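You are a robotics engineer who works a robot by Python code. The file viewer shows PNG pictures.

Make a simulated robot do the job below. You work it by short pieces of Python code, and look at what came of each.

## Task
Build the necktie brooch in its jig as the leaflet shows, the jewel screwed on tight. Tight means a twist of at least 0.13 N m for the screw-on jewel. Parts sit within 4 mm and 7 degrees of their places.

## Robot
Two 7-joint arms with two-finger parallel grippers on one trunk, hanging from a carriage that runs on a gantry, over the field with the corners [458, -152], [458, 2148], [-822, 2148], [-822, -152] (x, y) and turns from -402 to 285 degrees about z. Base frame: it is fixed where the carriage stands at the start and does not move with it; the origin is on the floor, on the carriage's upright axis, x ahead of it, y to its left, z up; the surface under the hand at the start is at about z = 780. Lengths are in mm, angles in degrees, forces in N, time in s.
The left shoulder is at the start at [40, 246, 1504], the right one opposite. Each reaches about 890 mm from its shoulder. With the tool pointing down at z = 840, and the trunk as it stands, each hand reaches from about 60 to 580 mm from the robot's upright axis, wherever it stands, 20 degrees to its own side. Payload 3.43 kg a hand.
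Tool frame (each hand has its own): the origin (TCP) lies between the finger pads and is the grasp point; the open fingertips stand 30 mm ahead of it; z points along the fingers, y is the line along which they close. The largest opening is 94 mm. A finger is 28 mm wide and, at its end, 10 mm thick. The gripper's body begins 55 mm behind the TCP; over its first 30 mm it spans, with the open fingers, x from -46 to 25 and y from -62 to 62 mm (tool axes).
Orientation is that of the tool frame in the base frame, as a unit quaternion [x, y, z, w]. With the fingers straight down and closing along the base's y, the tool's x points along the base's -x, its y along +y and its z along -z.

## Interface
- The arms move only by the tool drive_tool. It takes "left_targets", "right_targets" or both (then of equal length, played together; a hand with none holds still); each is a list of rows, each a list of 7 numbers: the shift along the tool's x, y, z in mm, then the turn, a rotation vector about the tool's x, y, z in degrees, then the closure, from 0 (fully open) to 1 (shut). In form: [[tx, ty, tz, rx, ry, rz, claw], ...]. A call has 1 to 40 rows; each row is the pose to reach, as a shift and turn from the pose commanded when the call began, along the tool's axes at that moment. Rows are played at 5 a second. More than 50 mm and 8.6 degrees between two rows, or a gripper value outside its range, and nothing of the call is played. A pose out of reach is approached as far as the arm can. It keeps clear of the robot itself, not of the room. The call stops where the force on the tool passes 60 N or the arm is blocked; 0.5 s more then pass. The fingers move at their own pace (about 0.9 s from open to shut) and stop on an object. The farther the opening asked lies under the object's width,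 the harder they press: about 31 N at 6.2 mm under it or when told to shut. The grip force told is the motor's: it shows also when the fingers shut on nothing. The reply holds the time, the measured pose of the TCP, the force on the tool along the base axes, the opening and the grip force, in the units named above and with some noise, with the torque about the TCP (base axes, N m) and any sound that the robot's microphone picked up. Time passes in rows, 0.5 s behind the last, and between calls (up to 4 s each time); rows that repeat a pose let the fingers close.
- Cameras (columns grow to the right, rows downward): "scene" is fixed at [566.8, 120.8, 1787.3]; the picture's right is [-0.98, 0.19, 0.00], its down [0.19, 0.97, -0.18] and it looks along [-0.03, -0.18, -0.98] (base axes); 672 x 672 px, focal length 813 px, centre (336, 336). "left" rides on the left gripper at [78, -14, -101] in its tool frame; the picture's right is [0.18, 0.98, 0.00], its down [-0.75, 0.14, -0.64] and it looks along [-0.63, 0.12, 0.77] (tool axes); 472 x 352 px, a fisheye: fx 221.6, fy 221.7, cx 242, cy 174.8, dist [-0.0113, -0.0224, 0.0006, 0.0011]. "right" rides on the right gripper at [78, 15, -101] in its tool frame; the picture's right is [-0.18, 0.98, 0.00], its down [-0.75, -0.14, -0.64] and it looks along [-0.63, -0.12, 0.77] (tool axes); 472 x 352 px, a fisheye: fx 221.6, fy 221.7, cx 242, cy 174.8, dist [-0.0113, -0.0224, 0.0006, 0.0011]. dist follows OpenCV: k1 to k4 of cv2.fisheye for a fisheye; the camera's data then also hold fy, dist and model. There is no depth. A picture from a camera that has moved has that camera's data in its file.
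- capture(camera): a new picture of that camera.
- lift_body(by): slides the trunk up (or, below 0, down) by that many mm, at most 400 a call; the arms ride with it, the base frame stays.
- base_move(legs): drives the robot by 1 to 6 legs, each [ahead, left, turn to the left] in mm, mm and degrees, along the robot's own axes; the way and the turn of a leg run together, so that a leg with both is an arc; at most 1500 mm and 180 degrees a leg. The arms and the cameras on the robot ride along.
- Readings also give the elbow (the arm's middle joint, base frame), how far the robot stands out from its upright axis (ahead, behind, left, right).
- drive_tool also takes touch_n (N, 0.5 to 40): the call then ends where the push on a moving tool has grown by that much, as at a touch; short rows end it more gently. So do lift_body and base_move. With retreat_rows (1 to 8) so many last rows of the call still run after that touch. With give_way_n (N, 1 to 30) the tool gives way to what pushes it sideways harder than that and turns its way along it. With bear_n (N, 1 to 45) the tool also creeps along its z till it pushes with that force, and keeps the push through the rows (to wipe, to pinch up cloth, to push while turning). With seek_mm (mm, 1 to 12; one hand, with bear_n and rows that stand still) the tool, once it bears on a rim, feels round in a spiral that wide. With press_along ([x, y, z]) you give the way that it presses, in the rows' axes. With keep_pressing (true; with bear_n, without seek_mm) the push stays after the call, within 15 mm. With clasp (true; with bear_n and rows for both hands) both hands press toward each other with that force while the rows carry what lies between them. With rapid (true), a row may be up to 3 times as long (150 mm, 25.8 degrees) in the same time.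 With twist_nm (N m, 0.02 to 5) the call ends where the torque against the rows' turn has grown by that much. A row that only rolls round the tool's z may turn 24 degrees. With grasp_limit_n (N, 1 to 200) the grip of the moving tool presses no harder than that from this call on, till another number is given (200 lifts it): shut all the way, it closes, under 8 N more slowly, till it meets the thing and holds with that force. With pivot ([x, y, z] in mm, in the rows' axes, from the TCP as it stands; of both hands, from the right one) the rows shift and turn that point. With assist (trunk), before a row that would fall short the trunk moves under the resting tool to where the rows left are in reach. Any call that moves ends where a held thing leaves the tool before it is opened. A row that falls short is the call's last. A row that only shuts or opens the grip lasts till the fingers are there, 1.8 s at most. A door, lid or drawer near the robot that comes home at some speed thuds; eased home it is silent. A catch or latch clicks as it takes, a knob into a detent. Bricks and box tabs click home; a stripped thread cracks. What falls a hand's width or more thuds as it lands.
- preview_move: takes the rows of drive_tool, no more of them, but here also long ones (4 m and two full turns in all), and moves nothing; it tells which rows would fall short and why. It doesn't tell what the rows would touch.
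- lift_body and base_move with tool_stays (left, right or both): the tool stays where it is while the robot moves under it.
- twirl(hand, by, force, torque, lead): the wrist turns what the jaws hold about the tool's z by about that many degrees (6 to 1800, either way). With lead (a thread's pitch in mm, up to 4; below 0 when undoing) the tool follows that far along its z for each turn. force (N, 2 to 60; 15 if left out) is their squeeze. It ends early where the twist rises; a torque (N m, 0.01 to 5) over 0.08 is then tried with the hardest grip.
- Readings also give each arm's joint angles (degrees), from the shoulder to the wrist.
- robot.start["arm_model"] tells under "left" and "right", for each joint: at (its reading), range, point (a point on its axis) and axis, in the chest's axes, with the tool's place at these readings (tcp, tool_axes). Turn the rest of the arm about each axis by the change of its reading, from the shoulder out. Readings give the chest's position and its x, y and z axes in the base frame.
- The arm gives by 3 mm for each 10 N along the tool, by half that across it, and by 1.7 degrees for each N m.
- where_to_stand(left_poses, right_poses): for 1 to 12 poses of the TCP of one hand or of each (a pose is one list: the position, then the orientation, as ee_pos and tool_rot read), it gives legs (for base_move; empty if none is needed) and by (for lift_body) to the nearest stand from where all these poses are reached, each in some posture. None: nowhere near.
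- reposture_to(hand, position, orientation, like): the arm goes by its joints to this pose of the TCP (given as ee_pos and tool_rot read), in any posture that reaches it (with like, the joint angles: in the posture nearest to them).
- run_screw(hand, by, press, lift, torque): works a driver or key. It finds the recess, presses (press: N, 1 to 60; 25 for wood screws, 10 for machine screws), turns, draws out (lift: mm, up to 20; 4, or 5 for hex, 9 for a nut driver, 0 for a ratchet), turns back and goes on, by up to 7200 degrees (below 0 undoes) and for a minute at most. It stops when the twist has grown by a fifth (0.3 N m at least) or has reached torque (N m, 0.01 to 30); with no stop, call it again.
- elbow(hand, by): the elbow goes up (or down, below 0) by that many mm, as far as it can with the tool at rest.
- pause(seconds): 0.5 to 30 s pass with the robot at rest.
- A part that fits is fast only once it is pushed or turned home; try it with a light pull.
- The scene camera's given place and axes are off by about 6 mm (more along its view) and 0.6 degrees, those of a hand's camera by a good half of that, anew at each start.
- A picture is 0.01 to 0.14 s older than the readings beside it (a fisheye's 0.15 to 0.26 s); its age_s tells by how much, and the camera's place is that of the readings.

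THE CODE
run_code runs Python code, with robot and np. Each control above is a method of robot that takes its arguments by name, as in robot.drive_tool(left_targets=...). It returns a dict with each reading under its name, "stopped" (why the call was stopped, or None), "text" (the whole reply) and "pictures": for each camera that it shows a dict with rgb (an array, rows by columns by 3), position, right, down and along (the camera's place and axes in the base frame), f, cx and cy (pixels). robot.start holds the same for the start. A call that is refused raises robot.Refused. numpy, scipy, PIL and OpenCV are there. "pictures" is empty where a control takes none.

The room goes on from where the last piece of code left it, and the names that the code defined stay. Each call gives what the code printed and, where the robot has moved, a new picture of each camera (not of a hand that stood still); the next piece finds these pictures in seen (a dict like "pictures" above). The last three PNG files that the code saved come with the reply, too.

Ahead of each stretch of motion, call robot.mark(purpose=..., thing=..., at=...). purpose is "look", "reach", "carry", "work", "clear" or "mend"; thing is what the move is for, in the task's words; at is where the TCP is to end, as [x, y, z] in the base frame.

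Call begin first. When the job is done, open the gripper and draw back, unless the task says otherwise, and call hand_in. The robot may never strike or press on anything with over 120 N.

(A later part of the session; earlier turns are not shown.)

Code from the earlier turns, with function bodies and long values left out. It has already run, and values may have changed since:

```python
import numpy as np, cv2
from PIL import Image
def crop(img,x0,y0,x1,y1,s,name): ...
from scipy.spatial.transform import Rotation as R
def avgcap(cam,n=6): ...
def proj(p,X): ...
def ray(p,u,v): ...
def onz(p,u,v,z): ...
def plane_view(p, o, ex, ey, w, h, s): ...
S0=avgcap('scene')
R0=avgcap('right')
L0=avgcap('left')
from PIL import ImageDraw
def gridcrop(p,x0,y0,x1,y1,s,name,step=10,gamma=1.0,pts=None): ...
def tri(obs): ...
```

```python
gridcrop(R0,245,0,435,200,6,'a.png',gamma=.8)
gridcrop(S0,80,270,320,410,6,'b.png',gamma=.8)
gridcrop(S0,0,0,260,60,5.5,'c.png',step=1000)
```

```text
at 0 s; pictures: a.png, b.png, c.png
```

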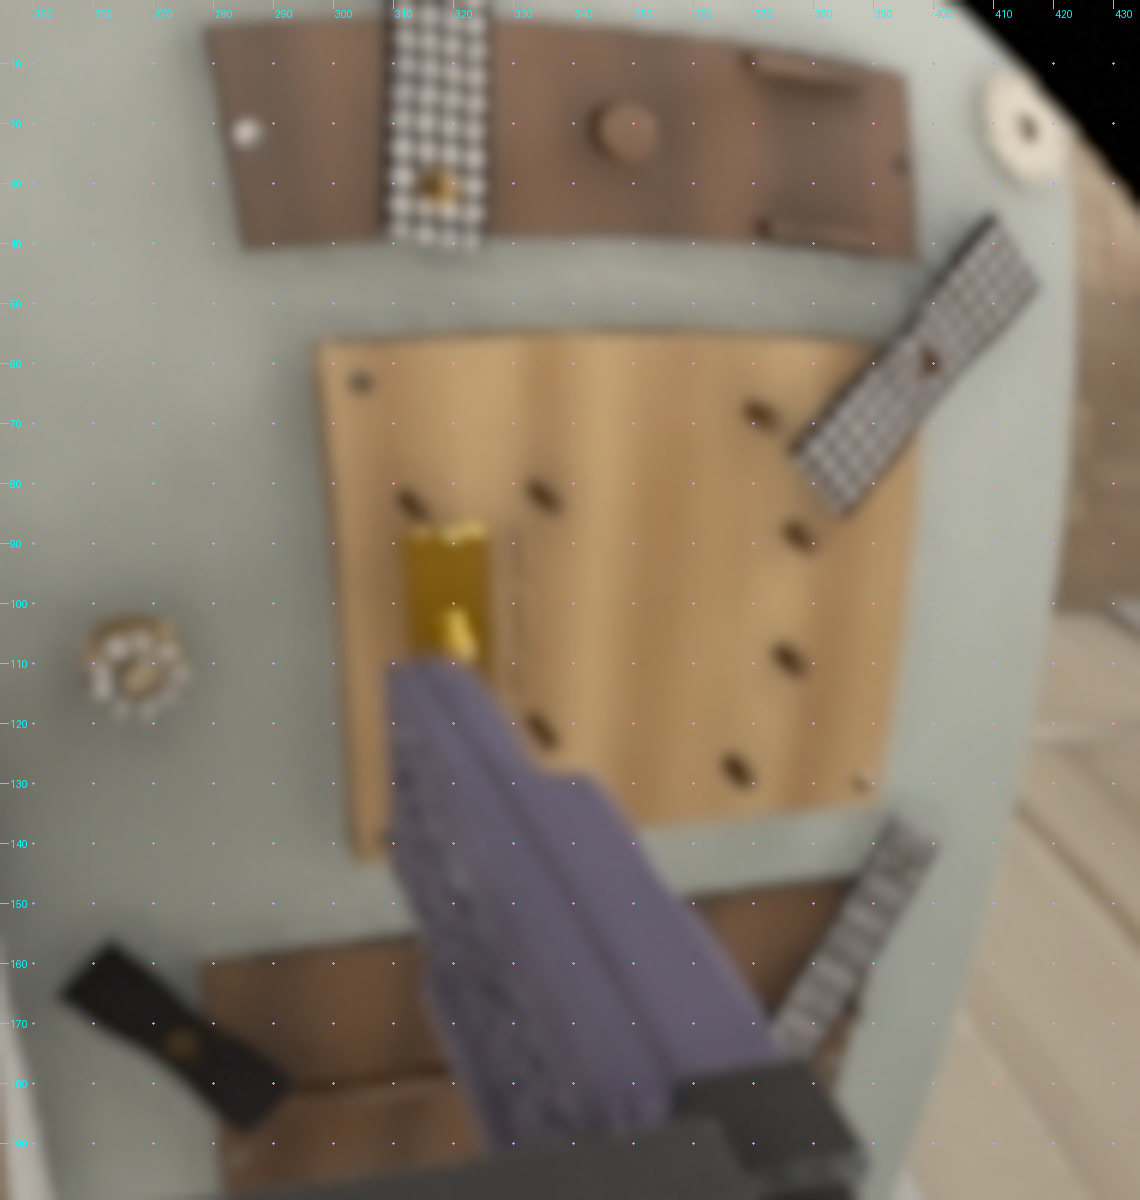

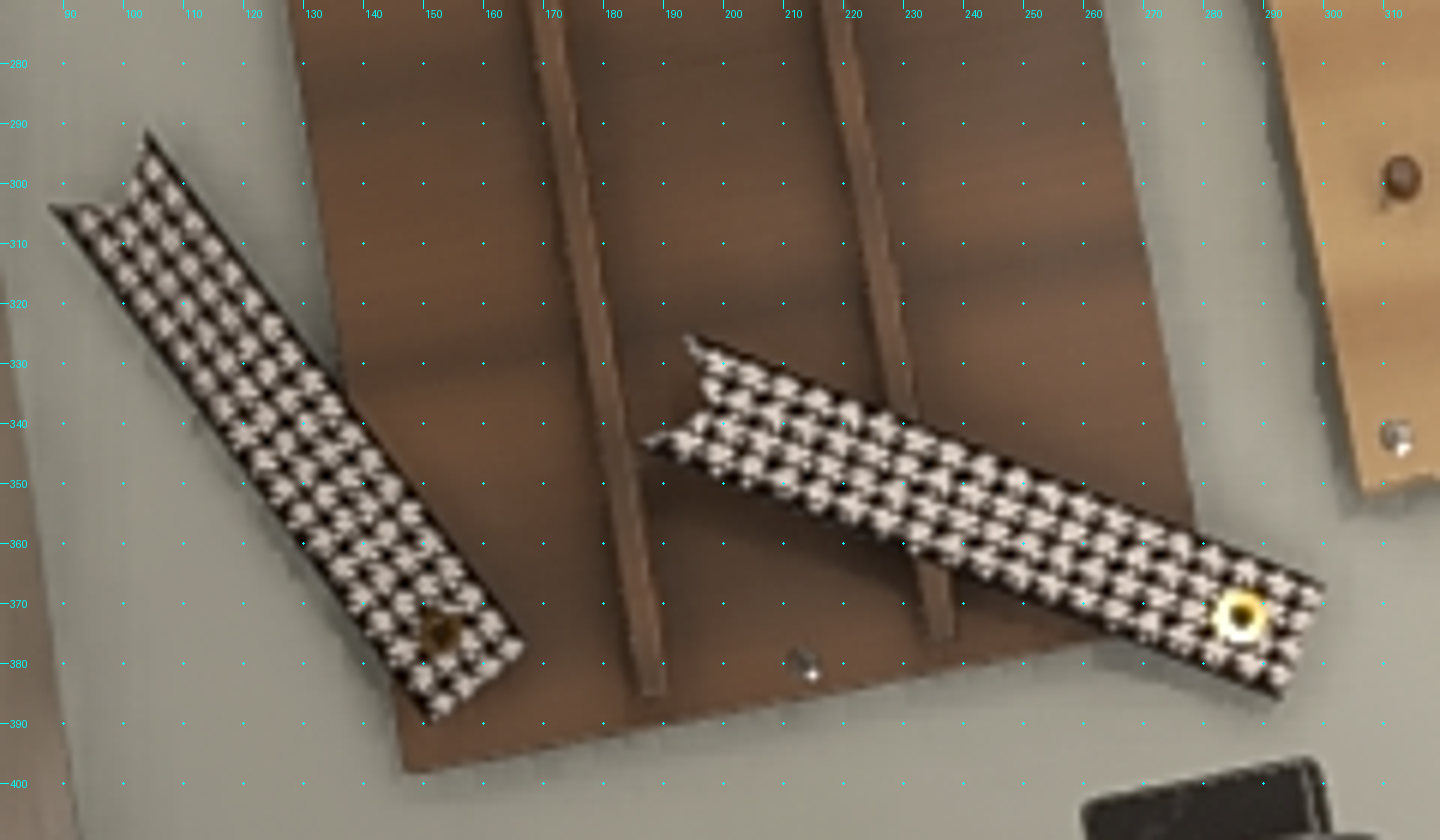

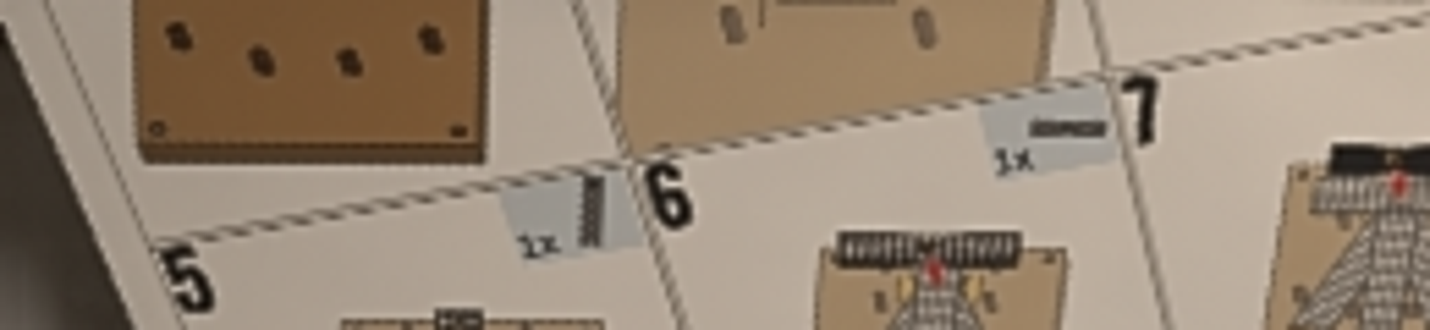

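```python
from scipy.optimize import least_squares
V={'S0':('scene',S0),'L0':('left',L0),'R0':('right',R0)}
O={}
def ob(view,**k):
    for n,uv in k.items(): O.setdefault(n,{})[view]=uv
ob('S0',scA=(288.5,219.2),scB=(389.4,200.1),scC=(312.2,342.4),cA=(280.4,213.8),cB=(395.2,192.3),cC=(306.6,351.2),
   pg1=(313.9,219.3),pg2=(366.6,209.5),pg3=(319.1,245.4),pg4=(372.1,235.4),f1=(313.2,299.1),f2=(343.2,304.8),f3=(373.2,299.1),f4=(398.5,282.9),
   post=(341.4,213.3),postb=(341.9,222.2),jew=(324.0,162.9),e2=(286.3,372.0),eb=(423,324.7),el=(493.5,361.5),e3=(430.3,212.2),ek=(228.5,180.5),
   trA=(119,210),trB=(247.5,186),trs=(213.5,380.2),t2a=(193.3,325.0),t2b=(185.8,343.3),t2c=(300.6,367),t2d=(293,386),t1a=(103.8,290.7),t1b=(87.2,303.5),
   bwa=(391.5,291.5),bwb=(379.8,308.6),bwc=(466.5,342),bwd=(454.8,359.3),sD=(434.9,181.5),sE=(466.5,319.9),ped=(451,248),
   ka=(239.5,154.2),kb=(255.5,166),kc=(201,197),kd=(216.8,209))
ob('L0',scA=(84.5,41.8),scC=(151.6,36.2),cA=(81.6,45.6),cC=(156.5,40.7),pg1=(86.6,27.7),pg3=(99.2,25.7),f1=(126.4,31.9),f2=(134.7,14.2),post=(84.3,13.0),postb=(91.3,11.8),jew=(65.8,22),
   e2=(165.9,54.8),ek=(65.3,72.2),trA=(76.8,124.2),trB=(69.4,62),trs=(160.8,96.8),t2a=(127.4,103.1),t2b=(135.7,108.2),t2c=(165.6,45.6),t2d=(175.3,53),t1a=(110,138.3),t1b=(115.2,146.5),
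   ka=(57.7,65.2),kb=(63.1,56.8),kc=(70,87.3),kd=(76,80))
ob('R0',scB=(304.6,63.1),scC=(387.6,130),cA=(303.8,143),cB=(297.2,56.5),cC=(391.3,133),pg2=(313.2,83.5),pg3=(334.7,121.3),pg4=(335,82.1),f1=(367.3,127.8),f2=(376,109.4),f3=(377.5,88.7),f4=(371,68.4),
   jew=(267.9,112.2),eb=(399.4,59.7),el=(415.9,20.8),e3=(317,30.4),ek=(274.7,173.4),trB=(277.8,160),t2c=(394,135.4),t2d=(401,140.7),
   bwa=(376,75),bwb=(385,86),bwc=(409.8,34.8),bwd=(417.8,47),sD=(285.5,21.5),sE=(394.6,26.8),ped=(349.3,21.3),ka=(253.8,165.2),kb=(263,156),kc=(285.5,188.5),kd=(294,180.5))
def corr(p,c):
    q=dict(p); M=np.stack([p['right'],p['down'],p['along']],1); U,_,Wt=np.linalg.svd(M); M=U@Wt
    M2=M@R.from_rotvec(np.radians(c[3:6])).as_matrix()
    q['position']=p['position']+M@c[:3]; q['right'],q['down'],q['along']=M2.T
    return q
CC={'scene':np.zeros(6),'left':np.zeros(6),'right':np.zeros(6)}
SIG={'scene':np.array([4,4,7,.4,.4,.4]),'left':np.array([2.2,2.2,3,.25,.25,.25]),'right':np.array([2.2,2.2,3,.25,.25,.25])}
PT={}; VC={}
EXTRA=[]
def cam(v): 
    return corr(V[v][1],CC[V[v][0]]+VC.get(v,np.zeros(6)))
def BA(show=True,names=None):
    global PT
    ns=[n for n in O if len(O[n])>=2]; vs=[v for v in V if V[v][0]!='scene' and any(v in O[n] for n in ns)]
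    X0=np.array([PT[n] if n in PT else tri([(cam(v),*uv) for v,uv in O[n].items()])[0] for n in ns])
    cs=list(CC)
    byv={v:([i for i,n in enumerate(ns) if v in O[n]],np.array([O[n][v] for n in ns if v in O[n]])) for v in V}
    def unp(x):
        return {c:x[6*i:6*i+6] for i,c in enumerate(cs)},{v:x[18+6*i:24+6*i] for i,v in enumerate(vs)},x[18+6*len(vs):].reshape(-1,3)
    def f(x):
        cc,vc,X=unp(x); r=[]
        for v,(ix,uv) in byv.items():
            if ix: r.append(((proj(corr(V[v][1],cc[V[v][0]]+vc.get(v,0)),X[ix])-uv)/.35).ravel())
        for c in cs: r.append(cc[c]/SIG[c])
        for v in vs: r.append(vc[v]/np.array([.25,.25,.25,.06,.06,.06]))
        d=dict(zip(ns,X))
        for e in EXTRA: r.append(np.atleast_1d(e(d,cc)))
        return np.concatenate(r)
    x0=np.concatenate([CC[c] for c in cs]+[VC.get(v,np.zeros(6)) for v in vs]+[X0.ravel()])
    s=least_squares(f,x0,loss='soft_l1',f_scale=2)
    cc,vc,X=unp(s.x); CC.update(cc); VC.update(vc); PT.update(dict(zip(ns,X)))
    sd=np.sqrt(np.diag(np.linalg.inv(s.jac.T@s.jac))); sc_,_,sX=unp(sd)
    for c in cs: print(c,CC[c].round(2),'+-',sc_[c].round(2))
    if show:
        for i,n in enumerate(ns):
            if names is None or n in names: print(n,PT[n].round(1),sX[i].round(1),{v:(proj(cam(v),PT[n])-uv).round(1).tolist() for v,uv in O[n].items() if np.abs(proj(cam(v),PT[n])-uv).max()>.6})
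EXTRA.append(lambda d,cc:np.array([d['scA'][2]-d['scB'][2],d['scA'][2]-d['scC'][2],d['sD'][2]-d['sE'][2],d['trA'][2]-d['trB'][2],d['f1'][2]-d['f4'][2],d['cA'][2]-d['cB'][2],d['cA'][2]-d['cC'][2]])/.3)
BA()
```

```text
scene [ 0.9  -0.49  5.58  0.15 -0.04  0.13] +- [3.21 3.27 4.83 0.2  0.2  0.18]
left [ 1.65 -1.01  3.81  0.02  0.17  0.32] +- [2.06 1.92 2.72 0.21 0.2  0.2 ]
right [-1.39  2.17 -3.27 -0.01 -0.08 -0.18] +- [2.2  2.1  2.66 0.2  0.19 0.19]
scA [ 561.6 -224.7  791. ] [2.6 2.3 4.2] {}
scB [ 430.2 -225.   791.1] [2.4 2.2 4.2] {}
scC [561.6 -62.1 791. ] [2.5 2.  4.2] {}
cA [ 570.1 -234.1  789.8] [2.6 2.2 4.2] {}
cB [ 420.1 -234.5  789.7] [2.4 2.2 4.2] {}
cC [570.3 -52.2 789.8] [2.6 2.  4.2] {}
pg1 [ 529.8 -216.4  796.6] [2.5 2.4 4.8] {}
pg2 [ 461.8 -216.   797.5] [2.4 2.1 4.1] {}
pg3 [ 529.9 -181.   797.7] [2.5 2.  4.1] {}
pg4 [ 461.9 -181.   798. ] [2.3 2.  4.1] {}
f1 [ 550.2 -114.7  795.4] [2.5 2.  4.1] {}
f2 [ 514.8 -100.3  795.8] [2.4 2.  4.1] {}
f3 [ 476.6 -100.4  795.3] [2.3 2.  4.2] {}
f4 [ 441.4 -114.9  795.4] [2.3 2.  4.1] {}
post [ 495.5 -210.5  816.9] [2.4 2.3 4.6] {}
postb [ 495.7 -205.1  798.7] [2.4 2.4 4.8] {}
jew [ 502.5 -289.6  792.3] [2.5 2.4 4.3] {}
e2 [600.  -33.2 781.1] [2.7 2.2 5.8] {}
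eb [422.8 -56.4 797. ] [2.3 2.  4.1] {}
el [344.1   3.2 780.3] [2.4 2.2 4.3] {}
e3 [ 381.5 -200.2  787.9] [2.4 2.1 4.2] {}
ek [ 628.  -290.8  790.9] [2.9 2.5 4.3] {}
trA [ 773.8 -282.1  781.7] [3.7 2.7 4.3] {}
trB [ 605.5 -282.3  781.7] [2.8 2.4 4.3] {}
trs [691.  -40.8 777.5] [3.2 2.2 5.2] {}
t2a [ 701.6 -109.9  798.9] [3.2 2.2 4.7] {}
t2b [714.4 -90.  796.1] [3.3 2.3 5.1] {'L0': [0.6, 0.4]}
t2c [581.4 -35.8 781.4] [2.6 2.  4.4] {}
t2d [595.  -14.1 783.5] [2.7 2.1 4.4] {}
t1a [ 809.  -180.5  778.2] [3.9 2.5 5. ] {}
t1b [ 831.8 -167.9  778.8] [4.  2.5 5. ] {}
bwa [ 452.3 -105.4  796. ] [2.3 2.  4.1] {}
bwb [471.1 -86.4 797.5] [2.3 2.  4.1] {}
bwc [374.1 -25.7 791.9] [2.3 2.1 4.2] {}
bwd [393.5  -7.1 794.1] [2.3 2.1 4.2] {}
sD [ 365.7 -242.3  781.7] [2.4 2.3 4.3] {}
sE [365.8 -54.5 781.8] [2.4 2.  4.3] {}
ped [ 366.2 -147.8  790.2] [2.4 2.  4.2] {}
ka [ 608.4 -327.3  782.2] [2.9 2.7 4.4] {}
kb [ 590.7 -307.6  781.1] [2.8 2.5 4.4] {}
kc [ 665.7 -273.2  796.6] [3.  2.4 4.2] {}
kd [ 649.1 -254.7  793.7] [2.9 2.4 4.3] {}
at 0 s; pictures: none, as the robot has not moved
```

```python
import time
t=time.time()
def avgcap(cam_,n=16):
    ims=[];ps=[]
    for i in range(n):
        r=robot.capture(camera=cam_); p=r['pictures'][cam_]; ims.append(p['rgb'].astype(np.float32)); ps.append(p)
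    p=dict(p); p['f32']=np.mean(ims,0); p['rgb']=np.clip(p['f32']+.5,0,255).astype(np.uint8)
    p['sd']=np.std([q['position'] for q in ps],0); p['noise']=np.std(ims,0).mean()
    for k in ('position','right','down','along'): p[k]=np.mean([q[k] for q in ps],0)
    return p
Rr=avgcap('right',24); print(time.time()-t,Rr['sd'],Rr['noise'],Rr['position'])
def deconv(p,sig=1.0,k=0.004):
    a=np.pad(p['f32'],((16,16),(16,16),(0,0)),'edge'); h,w=a.shape[:2]
    fy,fx=np.meshgrid(np.fft.fftfreq(h),np.fft.fftfreq(w),indexing='ij'); H=np.exp(-2*np.pi**2*sig**2*(fx**2+fy**2))
    G=H*(1+k)/(H*H+k); o=np.real(np.fft.ifft2(np.fft.fft2(a,axes=(0,1))*G[...,None],axes=(0,1)))[16:-16,16:-16]
    q=dict(p); q['rgb']=np.clip(o+.5,0,255).astype(np.uint8); return q
gridcrop(deconv(Rr),245,0,435,200,6,'a.png',gamma=.8)
s=cam('S0'); r_=cam('R0'); l=cam('L0')
for uv in [(203,485),(205,510),(222,672),(185,478),(200,455)]: print('floor',uv,onz(s,*uv,0).round())
for uv in [(100,457),(58,170)]: print('table',uv,onz(s,*uv,779).round())
for uv in [(221,59),(114,91),(90,30)]: print('R table',uv,onz(r_,*uv,779).round())
d=ray(r_,21,201); print('leaflet top',r_['position']+d*(407-r_['position'][0])/d[0])
gridcrop(S0,0,380,340,672,3.5,'b.png',step=20)
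gridcrop(L0,0,0,472,260,3,'c.png',step=20)
def quat(yaw,pitch=0,roll=0):
    # tool pointing down, tool x along base angle yaw; pitch: tool x rises by that angle
    M=R.from_euler('z',yaw,degrees=True)*R.from_euler('y',-pitch,degrees=True)*R.from_euler('x',180+roll,degrees=True)
    return M
poses=[[783,-90,812,118],[643,-60,818,151],[330,-190,812,349],[515,-150,822,248],[476,-150,824,292],[423,-56,822,135],[628,-291,816,222],[344,3,810,180],[502,-290,812,180]]
print(robot.where_to_stand(right_poses=[list(p[:3])+quat(p[3]).as_quat().tolist() for p in poses]))
```

```text
8.613304376602173 [0.00000000e+00 1.13686838e-13 0.00000000e+00] 4.0675287 [ 359.  -300.6 1104.5]
floor (203, 485) [848.  55.   0.]
floor (205, 510) [852. 108.   0.]
floor (222, 672) [870. 439.   0.]
floor (185, 478) [883.  33.   0.]
floor (200, 455) [844.  -9.   0.]
table (100, 457) [842.  26. 779.]
table (58, 170) [ 845. -353.  779.]
R table (221, 59) [ 409. -343.  779.]
R table (114, 91) [ 407. -534.  779.]
R table (90, 30) [ 281. -542.  779.]
leaflet top [ 407.         -489.88812553 1043.22374896]
{'stopped': None, 'text': 'legs: [[300.0, 0.0, 0.0]]\nby: -200.0', 'legs': [[300.0, 0.0, 0.0]], 'by': -200.0, 'pictures': {}}
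at 0 s; pictures: scene, a.png, b.png, c.png
```

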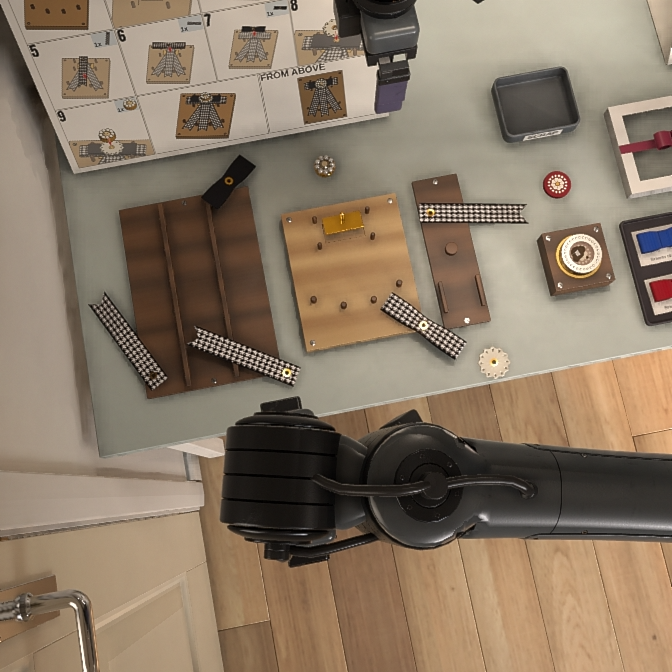

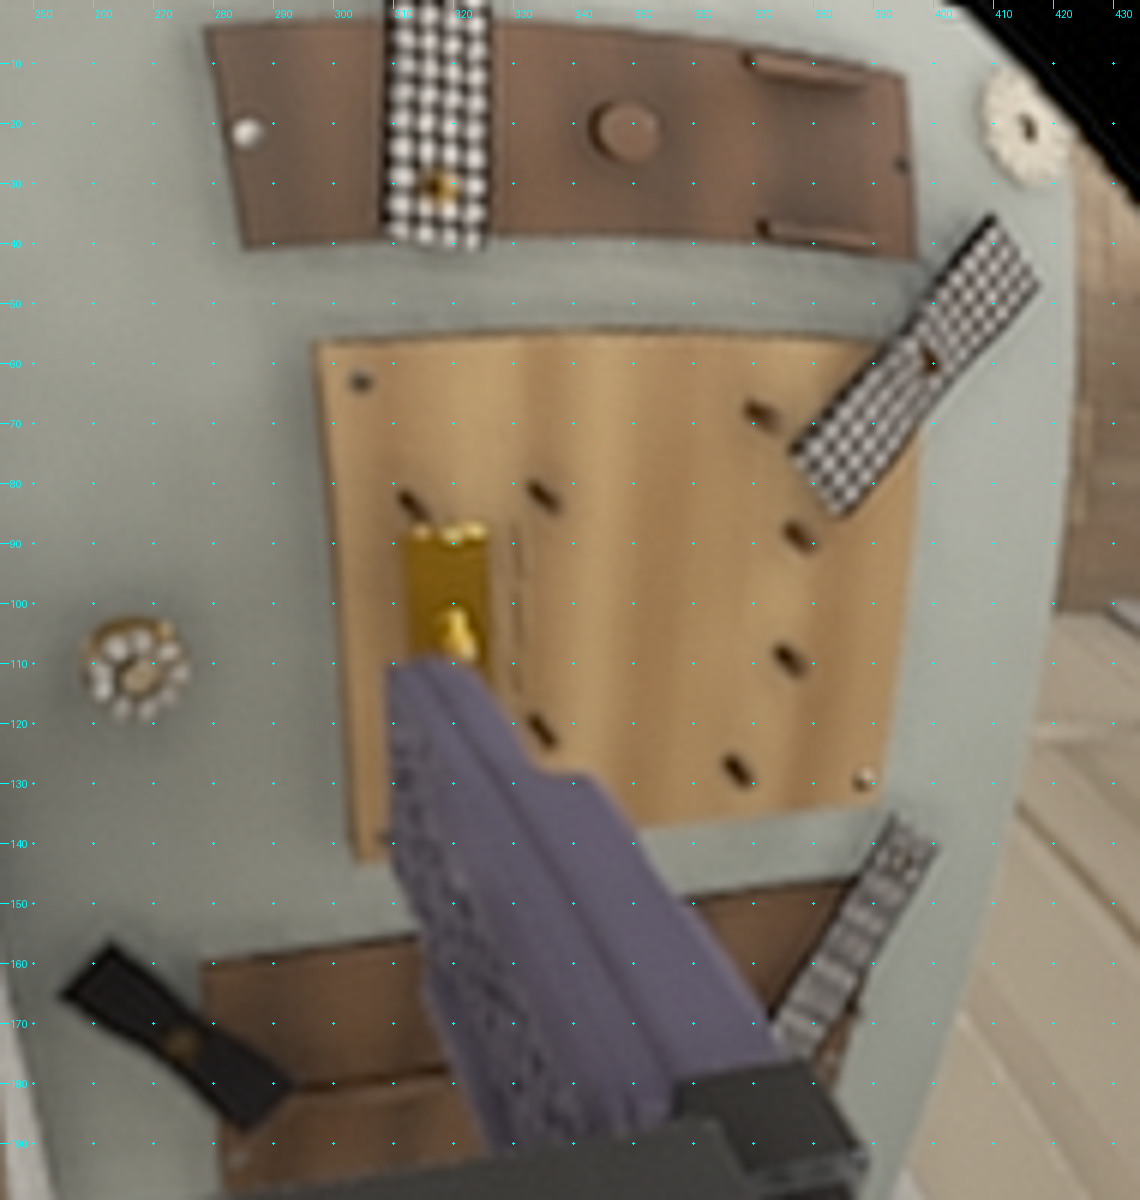

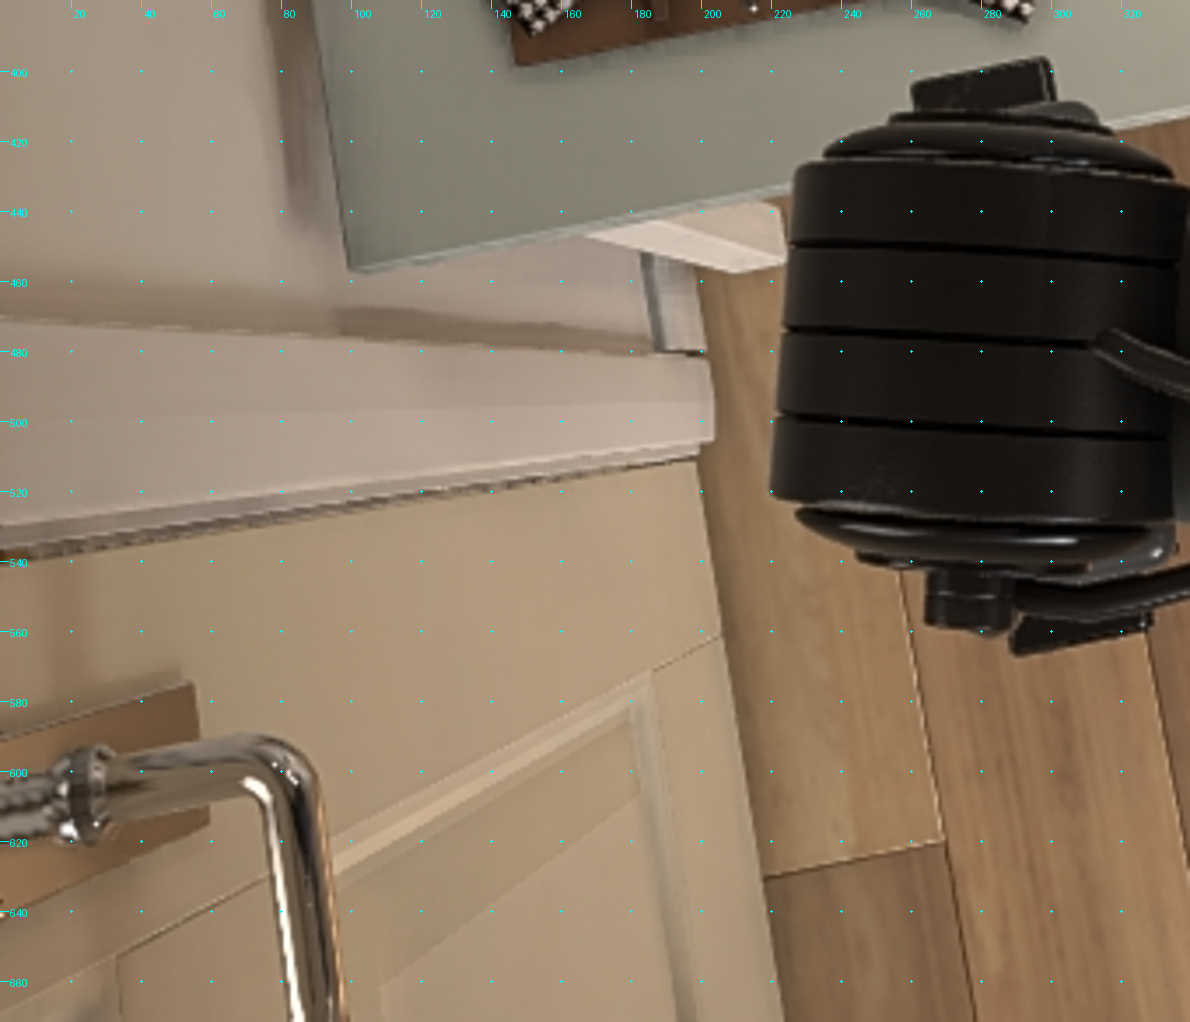

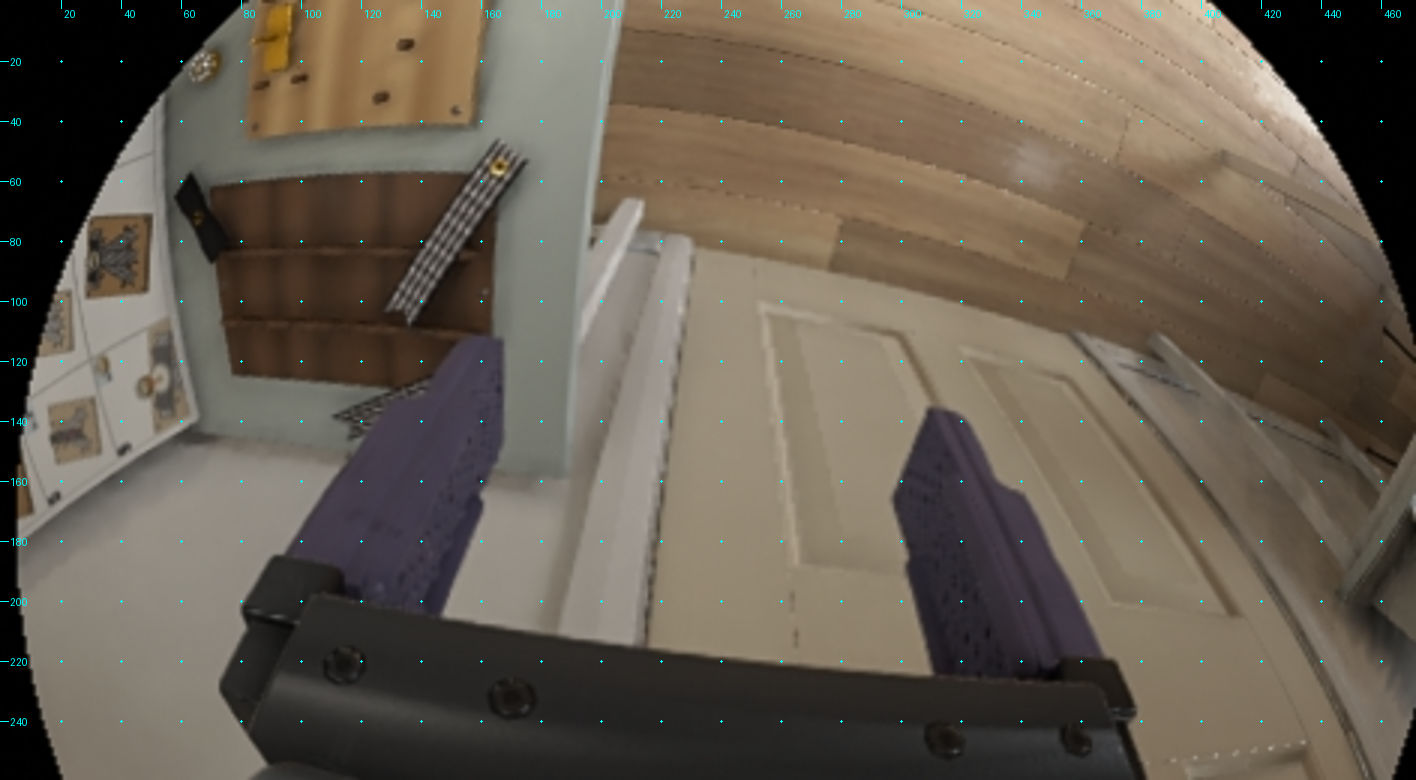

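```python
ST=robot.start
def st(r,full=False):
    global ST; ST=r
    if full: print(r['text'])
    else:
        M=R.from_quat(r['right_tool_rot']).as_matrix()
        print('stopped:',r['stopped'],'| t',r['clock'],'pos',r['right_ee_pos'],'yaw %.1f'%(np.degrees(np.arctan2(M[1,0],M[0,0]))%360),'z',M[:,2].round(3),'F',r['right_ft_force'],'T',r['right_torque'],'open',r['right_opening'],'grip',r['right_grasp_force'],'q',r['right_joint angles'],'elbow',r['right_elbow'],{k:v for k,v in r.items() if k not in robot.start})
robot.mark(purpose='reach',thing='pin back in the jig',at=[537,-315,1004])
r=robot.base_move(legs=[[100,0,0]]); st(r,True)
R1=deconv(avgcap('right',16)); V['R1']=('right',R1)
up=np.array([0,-147,264.]); up/=np.linalg.norm(up)
Image.fromarray(plane_view(cam('R1'),np.array([617,-343,779])+up*151,[-1,0,0],-up,430,310,3.2)).save('a.png')
gridcrop(R1,245,0,435,200,6,'b.png',gamma=.8)
```

```text
clock: 1.4
left_ee_pos: [695.7, 109.4, 1102.5]
left_tool_rot: [-0.001, 1.0, 0.001, 0.0]
left_ft_force: [-0.2, 0.1, -0.1]
left_torque: [0.0, 0.03, 0.01]
left_opening: 93.9
left_grasp_force: 0.1
left_joint angles: [33.3, -7.8, -11.4, 69.0, -0.5, -103.1, 14.2]
left_elbow: [348.4, 194.3, 1241.2]
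right_ee_pos: [536.8, -316.0, 1005.9]
right_tool_rot: [-0.002, 1.0, 0.0, 0.0]
right_ft_force: [0.0, 0.0, -0.1]
right_torque: [0.02, 0.01, -0.03]
right_opening: 94.0
right_grasp_force: 0.0
right_joint angles: [1.8, 0.5, 9.6, 97.7, 1.0, -99.5, -10.6]
right_elbow: [176.2, -253.3, 1165.2]
trunk travel left (down, up): [-737.0, 44.0]
robot x, y, heading: [94.0, -0.8, 0.2]
stands out: [645.0, 94.0, 311.0, 378.0]
chest position: [98.7, 0.3, 1504.1]
chest axes: [[1.0, 0.0018, 0.0002], [-0.0018, 1.0, 0.0], [-0.0002, 0.0, 1.0]]
at 1 s; pictures: scene, right, left, a.png, b.png
```

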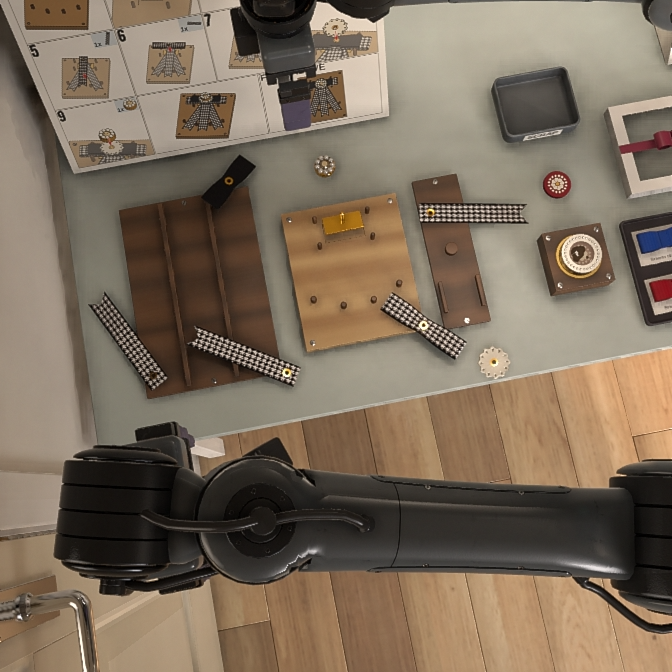

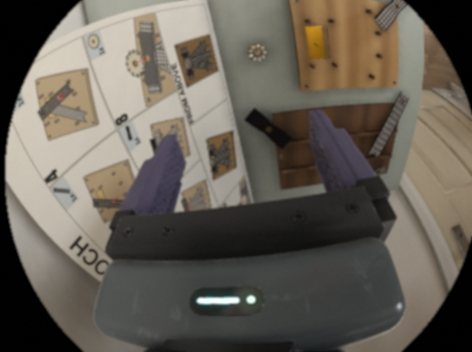

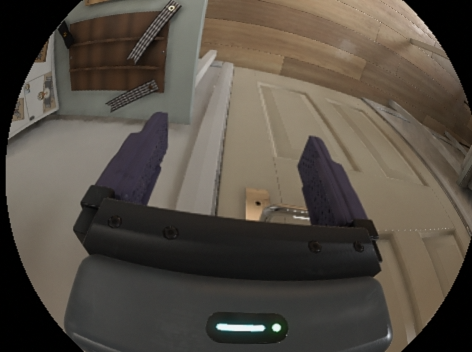

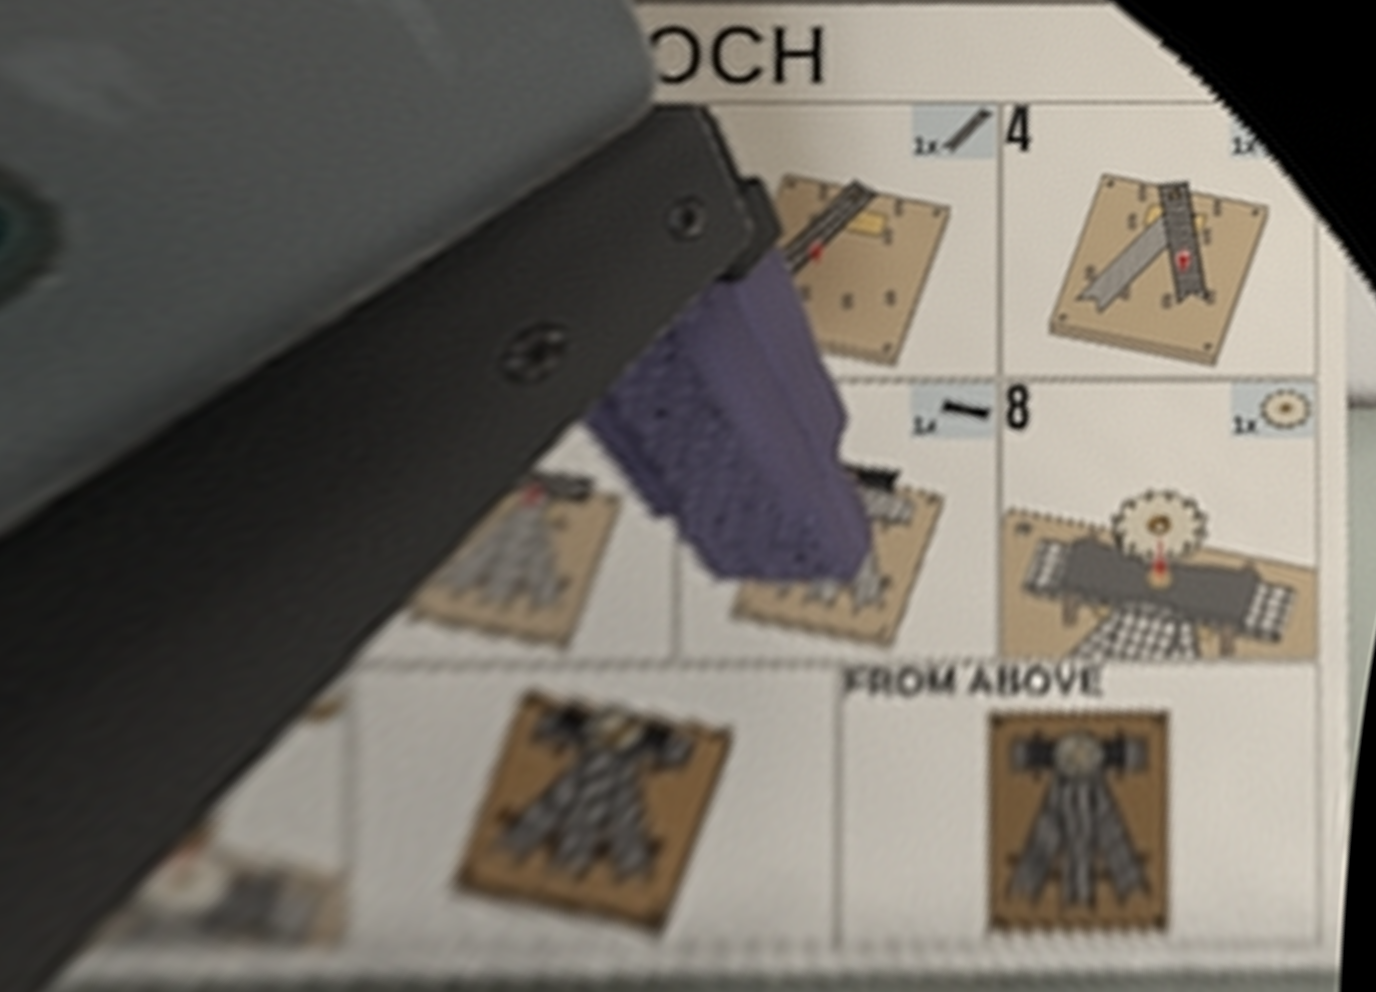

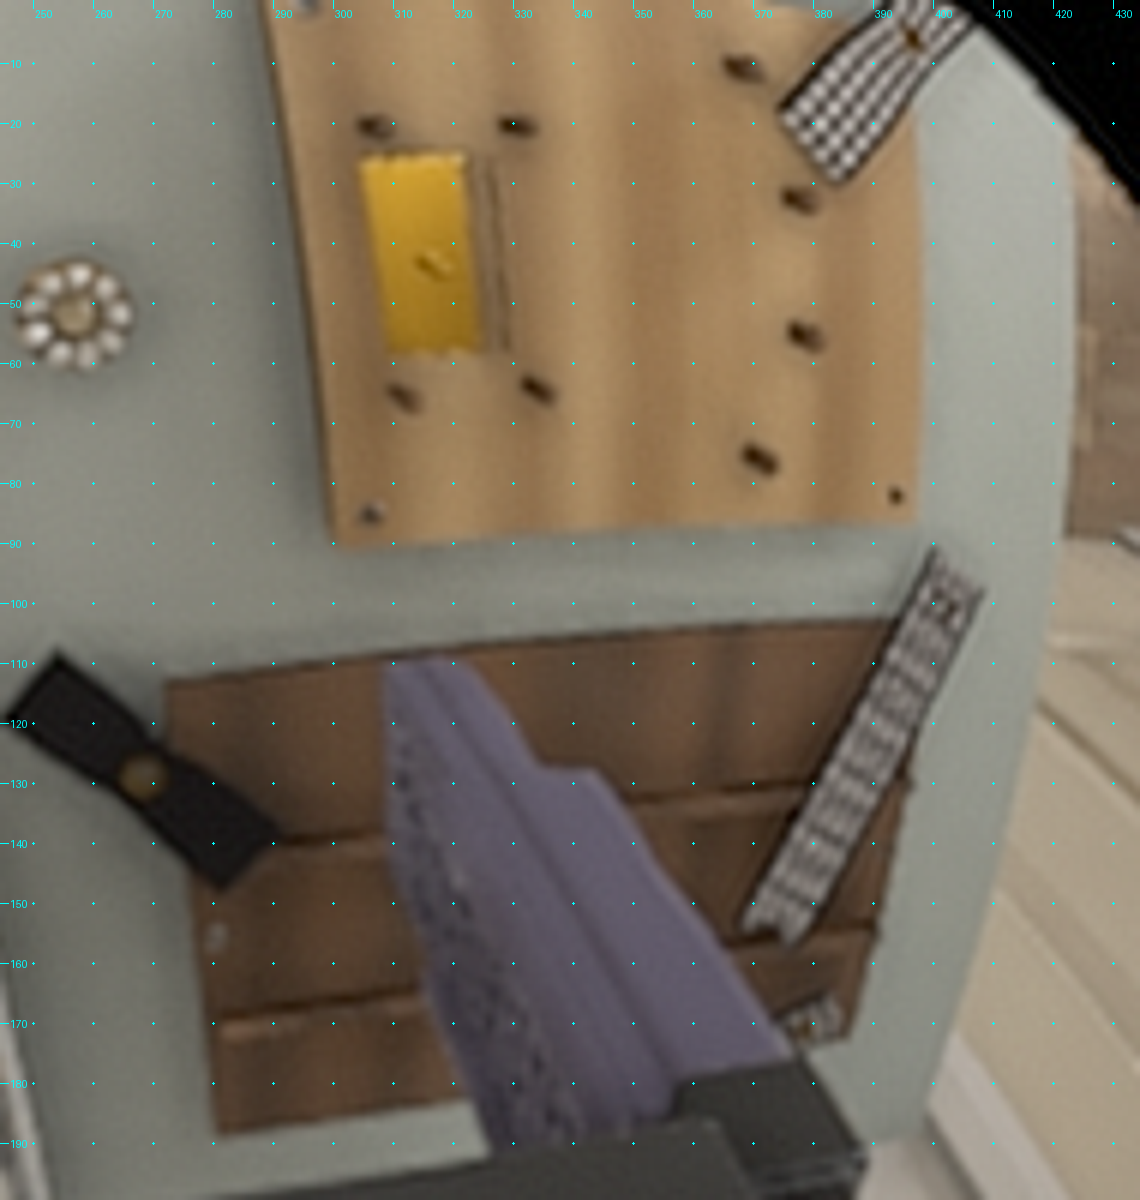

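```python
from scipy.spatial.transform import Slerp
from scipy.ndimage import gaussian_filter1d
CMD={'p':np.array([536.2,-315.8,1005.0]),'R':quat(179.9),'c':0.0}
LOG=[]
def clos(w): return float(np.clip(1-w/94.,0,1))
def make_rows(wps,v=42,w=8.0,blend=25,cmd=None,minrows=2):
    # wps: list of (pos, Rotation or None, closure or None); corners are rounded, ends eased
    cmd=cmd or CMD
    ps=[cmd['p']];Rs=[cmd['R']];cs=[cmd['c']]
    for p,Rr_,c in wps:
        ps.append(np.array(p,float)); Rs.append(Rr_ if Rr_ is not None else Rs[-1]); cs.append(c if c is not None else cs[-1])
    T=[0]
    for i in range(1,len(ps)):
        T.append(T[-1]+max(np.linalg.norm(ps[i]-ps[i-1])/v,np.degrees((Rs[i-1].inv()*Rs[i]).magnitude())/w,1.0 if len(ps)>2 else .01))
    T=np.array(T); sl=Slerp(T,R.concatenate(Rs)); ps=np.array(ps)
    def lin(t): return np.array([np.interp(t,T,ps[:,k]) for k in range(3)])
    def pos(t):
        for i in range(1,len(T)-1):
            la=np.linalg.norm(ps[i]-ps[i-1])+1e-9; lb=np.linalg.norm(ps[i+1]-ps[i])+1e-9
            a=T[i]-(T[i]-T[i-1])*min(.45,blend/la); b=T[i]+(T[i+1]-T[i])*min(.45,blend/lb)
            if a<t<b:
                s=.5*(t-a)/(T[i]-a) if t<T[i] else .5+.5*(t-T[i])/(b-T[i])
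                return (1-s)**2*lin(a)+2*s*(1-s)*ps[i]+s*s*lin(b)
        return lin(t)
    n=max(int(np.ceil(T[-1]+1.4)),minrows)
    sp=np.minimum(1,np.minimum(np.arange(n)+1,n-np.arange(n))/2.3); ts=np.minimum(np.cumsum(sp)/sp.sum()*T[-1],T[-1])
    rows=[];path=[]
    for t in ts:
        p=pos(t);Q=sl(t);c=float(np.interp(t,T,cs)); path.append((p,Q,c))
        rows.append([*cmd['R'].inv().apply(p-cmd['p']).round(3).tolist(),*(cmd['R'].inv()*Q).as_rotvec(degrees=True).round(3).tolist(),round(c,4)])
    return rows,path
def go(wps,v=42,w=8.0,blend=25,hold=0,check=True,minrows=2,**kw):
    rows,path=make_rows(wps,v,w,blend,minrows=minrows); rows+= [rows[-1]]*hold
    if check:
        pv=robot.preview_move(right_targets=rows); print('preview:',pv['text'][:300])
    r=robot.drive_tool(right_targets=rows,**kw); st(r)
    if r['stopped'] is None:
        CMD['p'],CMD['R'],CMD['c']=path[-1]; e=np.array(r['right_ee_pos'])-CMD['p']; LOG.append(e); print('rows',len(rows),'meas-cmd',e.round(1),(R.from_quat(r['right_tool_rot'])*CMD['R'].inv()).as_rotvec(degrees=True).round(2))
    else:
        CMD['p']=np.array(r['right_ee_pos']); CMD['R']=R.from_quat(r['right_tool_rot']); print(r['text'])
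    return r
def shot(name,n=12):
    p=deconv(avgcap('right',n),k=0.006); p['tcp']=np.array(ST['right_ee_pos']); p['Rt']=R.from_quat(ST['right_tool_rot']); p['cmd']=dict(CMD); p['q']=ST['right_joint angles']; V[name]=('right',p); return p
robot.mark(purpose='reach',thing='pin back in the jig',at=[496,-205,865])
go([([496,-205,995],quat(180),clos(50))])
r=robot.lift_body(by=-130); st(r,True); CMD['p']=CMD['p']+[0,0,-130]
R2=shot('R2')
gridcrop(R2,130,20,370,200,5.5,'a.png',gamma=.8)
gridcrop(R2,0,0,472,260,3,'b.png',step=20)
```

```text
preview: every row is in reach
stopped: None | t 2.7 pos [495.1, -204.6, 993.7] yaw 180.2 z [ 0.002 -0.006 -1.   ] F [0.0, -0.3, -0.4] T [-0.01, 0.0, -0.02] open 49.7 grip 0.1 q [-5.6, 1.9, -8.5, 104.1, 4.5, -98.2, 4.2] elbow [134.4, -254.7, 1162.5] {"right joints allow a turn about the tool's z of": [210.0, -170.0]}
rows 5 meas-cmd [-0.9  0.4 -1.3] [-0.34 -0.11  0.23]
clock: 4.9
left_ee_pos: [696.8, 108.5, 973.0]
left_tool_rot: [-0.001, 1.0, 0.001, 0.0]
left_ft_force: [-0.1, -1.5, -0.8]
left_torque: [0.03, 0.0, -0.02]
left_opening: 93.9
left_grasp_force: 0.0
left_joint angles: [33.3, -7.7, -11.4, 69.2, -0.6, -103.2, 14.3]
left_elbow: [347.7, 194.0, 1109.7]
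right_ee_pos: [495.2, -205.7, 865.9]
right_tool_rot: [-0.002, 1.0, -0.002, 0.001]
right_ft_force: [0.4, -0.2, 0.0]
right_torque: [0.03, -0.03, 0.02]
right_opening: 49.7
right_grasp_force: 0.0
right_joint angles: [-5.6, 1.4, -7.8, 104.1, 2.9, -98.4, 5.1]
right_elbow: [137.5, -251.3, 1034.0]
trunk travel left (down, up): [-607.0, 174.0]
robot x, y, heading: [94.5, -0.8, 0.2]
stands out: [645.0, 94.0, 311.0, 307.0]
chest position: [99.4, 0.4, 1373.7]
chest axes: [[1.0, 0.0017, 0.0001], [-0.0017, 1.0, 0.0], [-0.0001, 0.0, 1.0]]
at 5 s; pictures: scene, right, left, a.png, b.png
```

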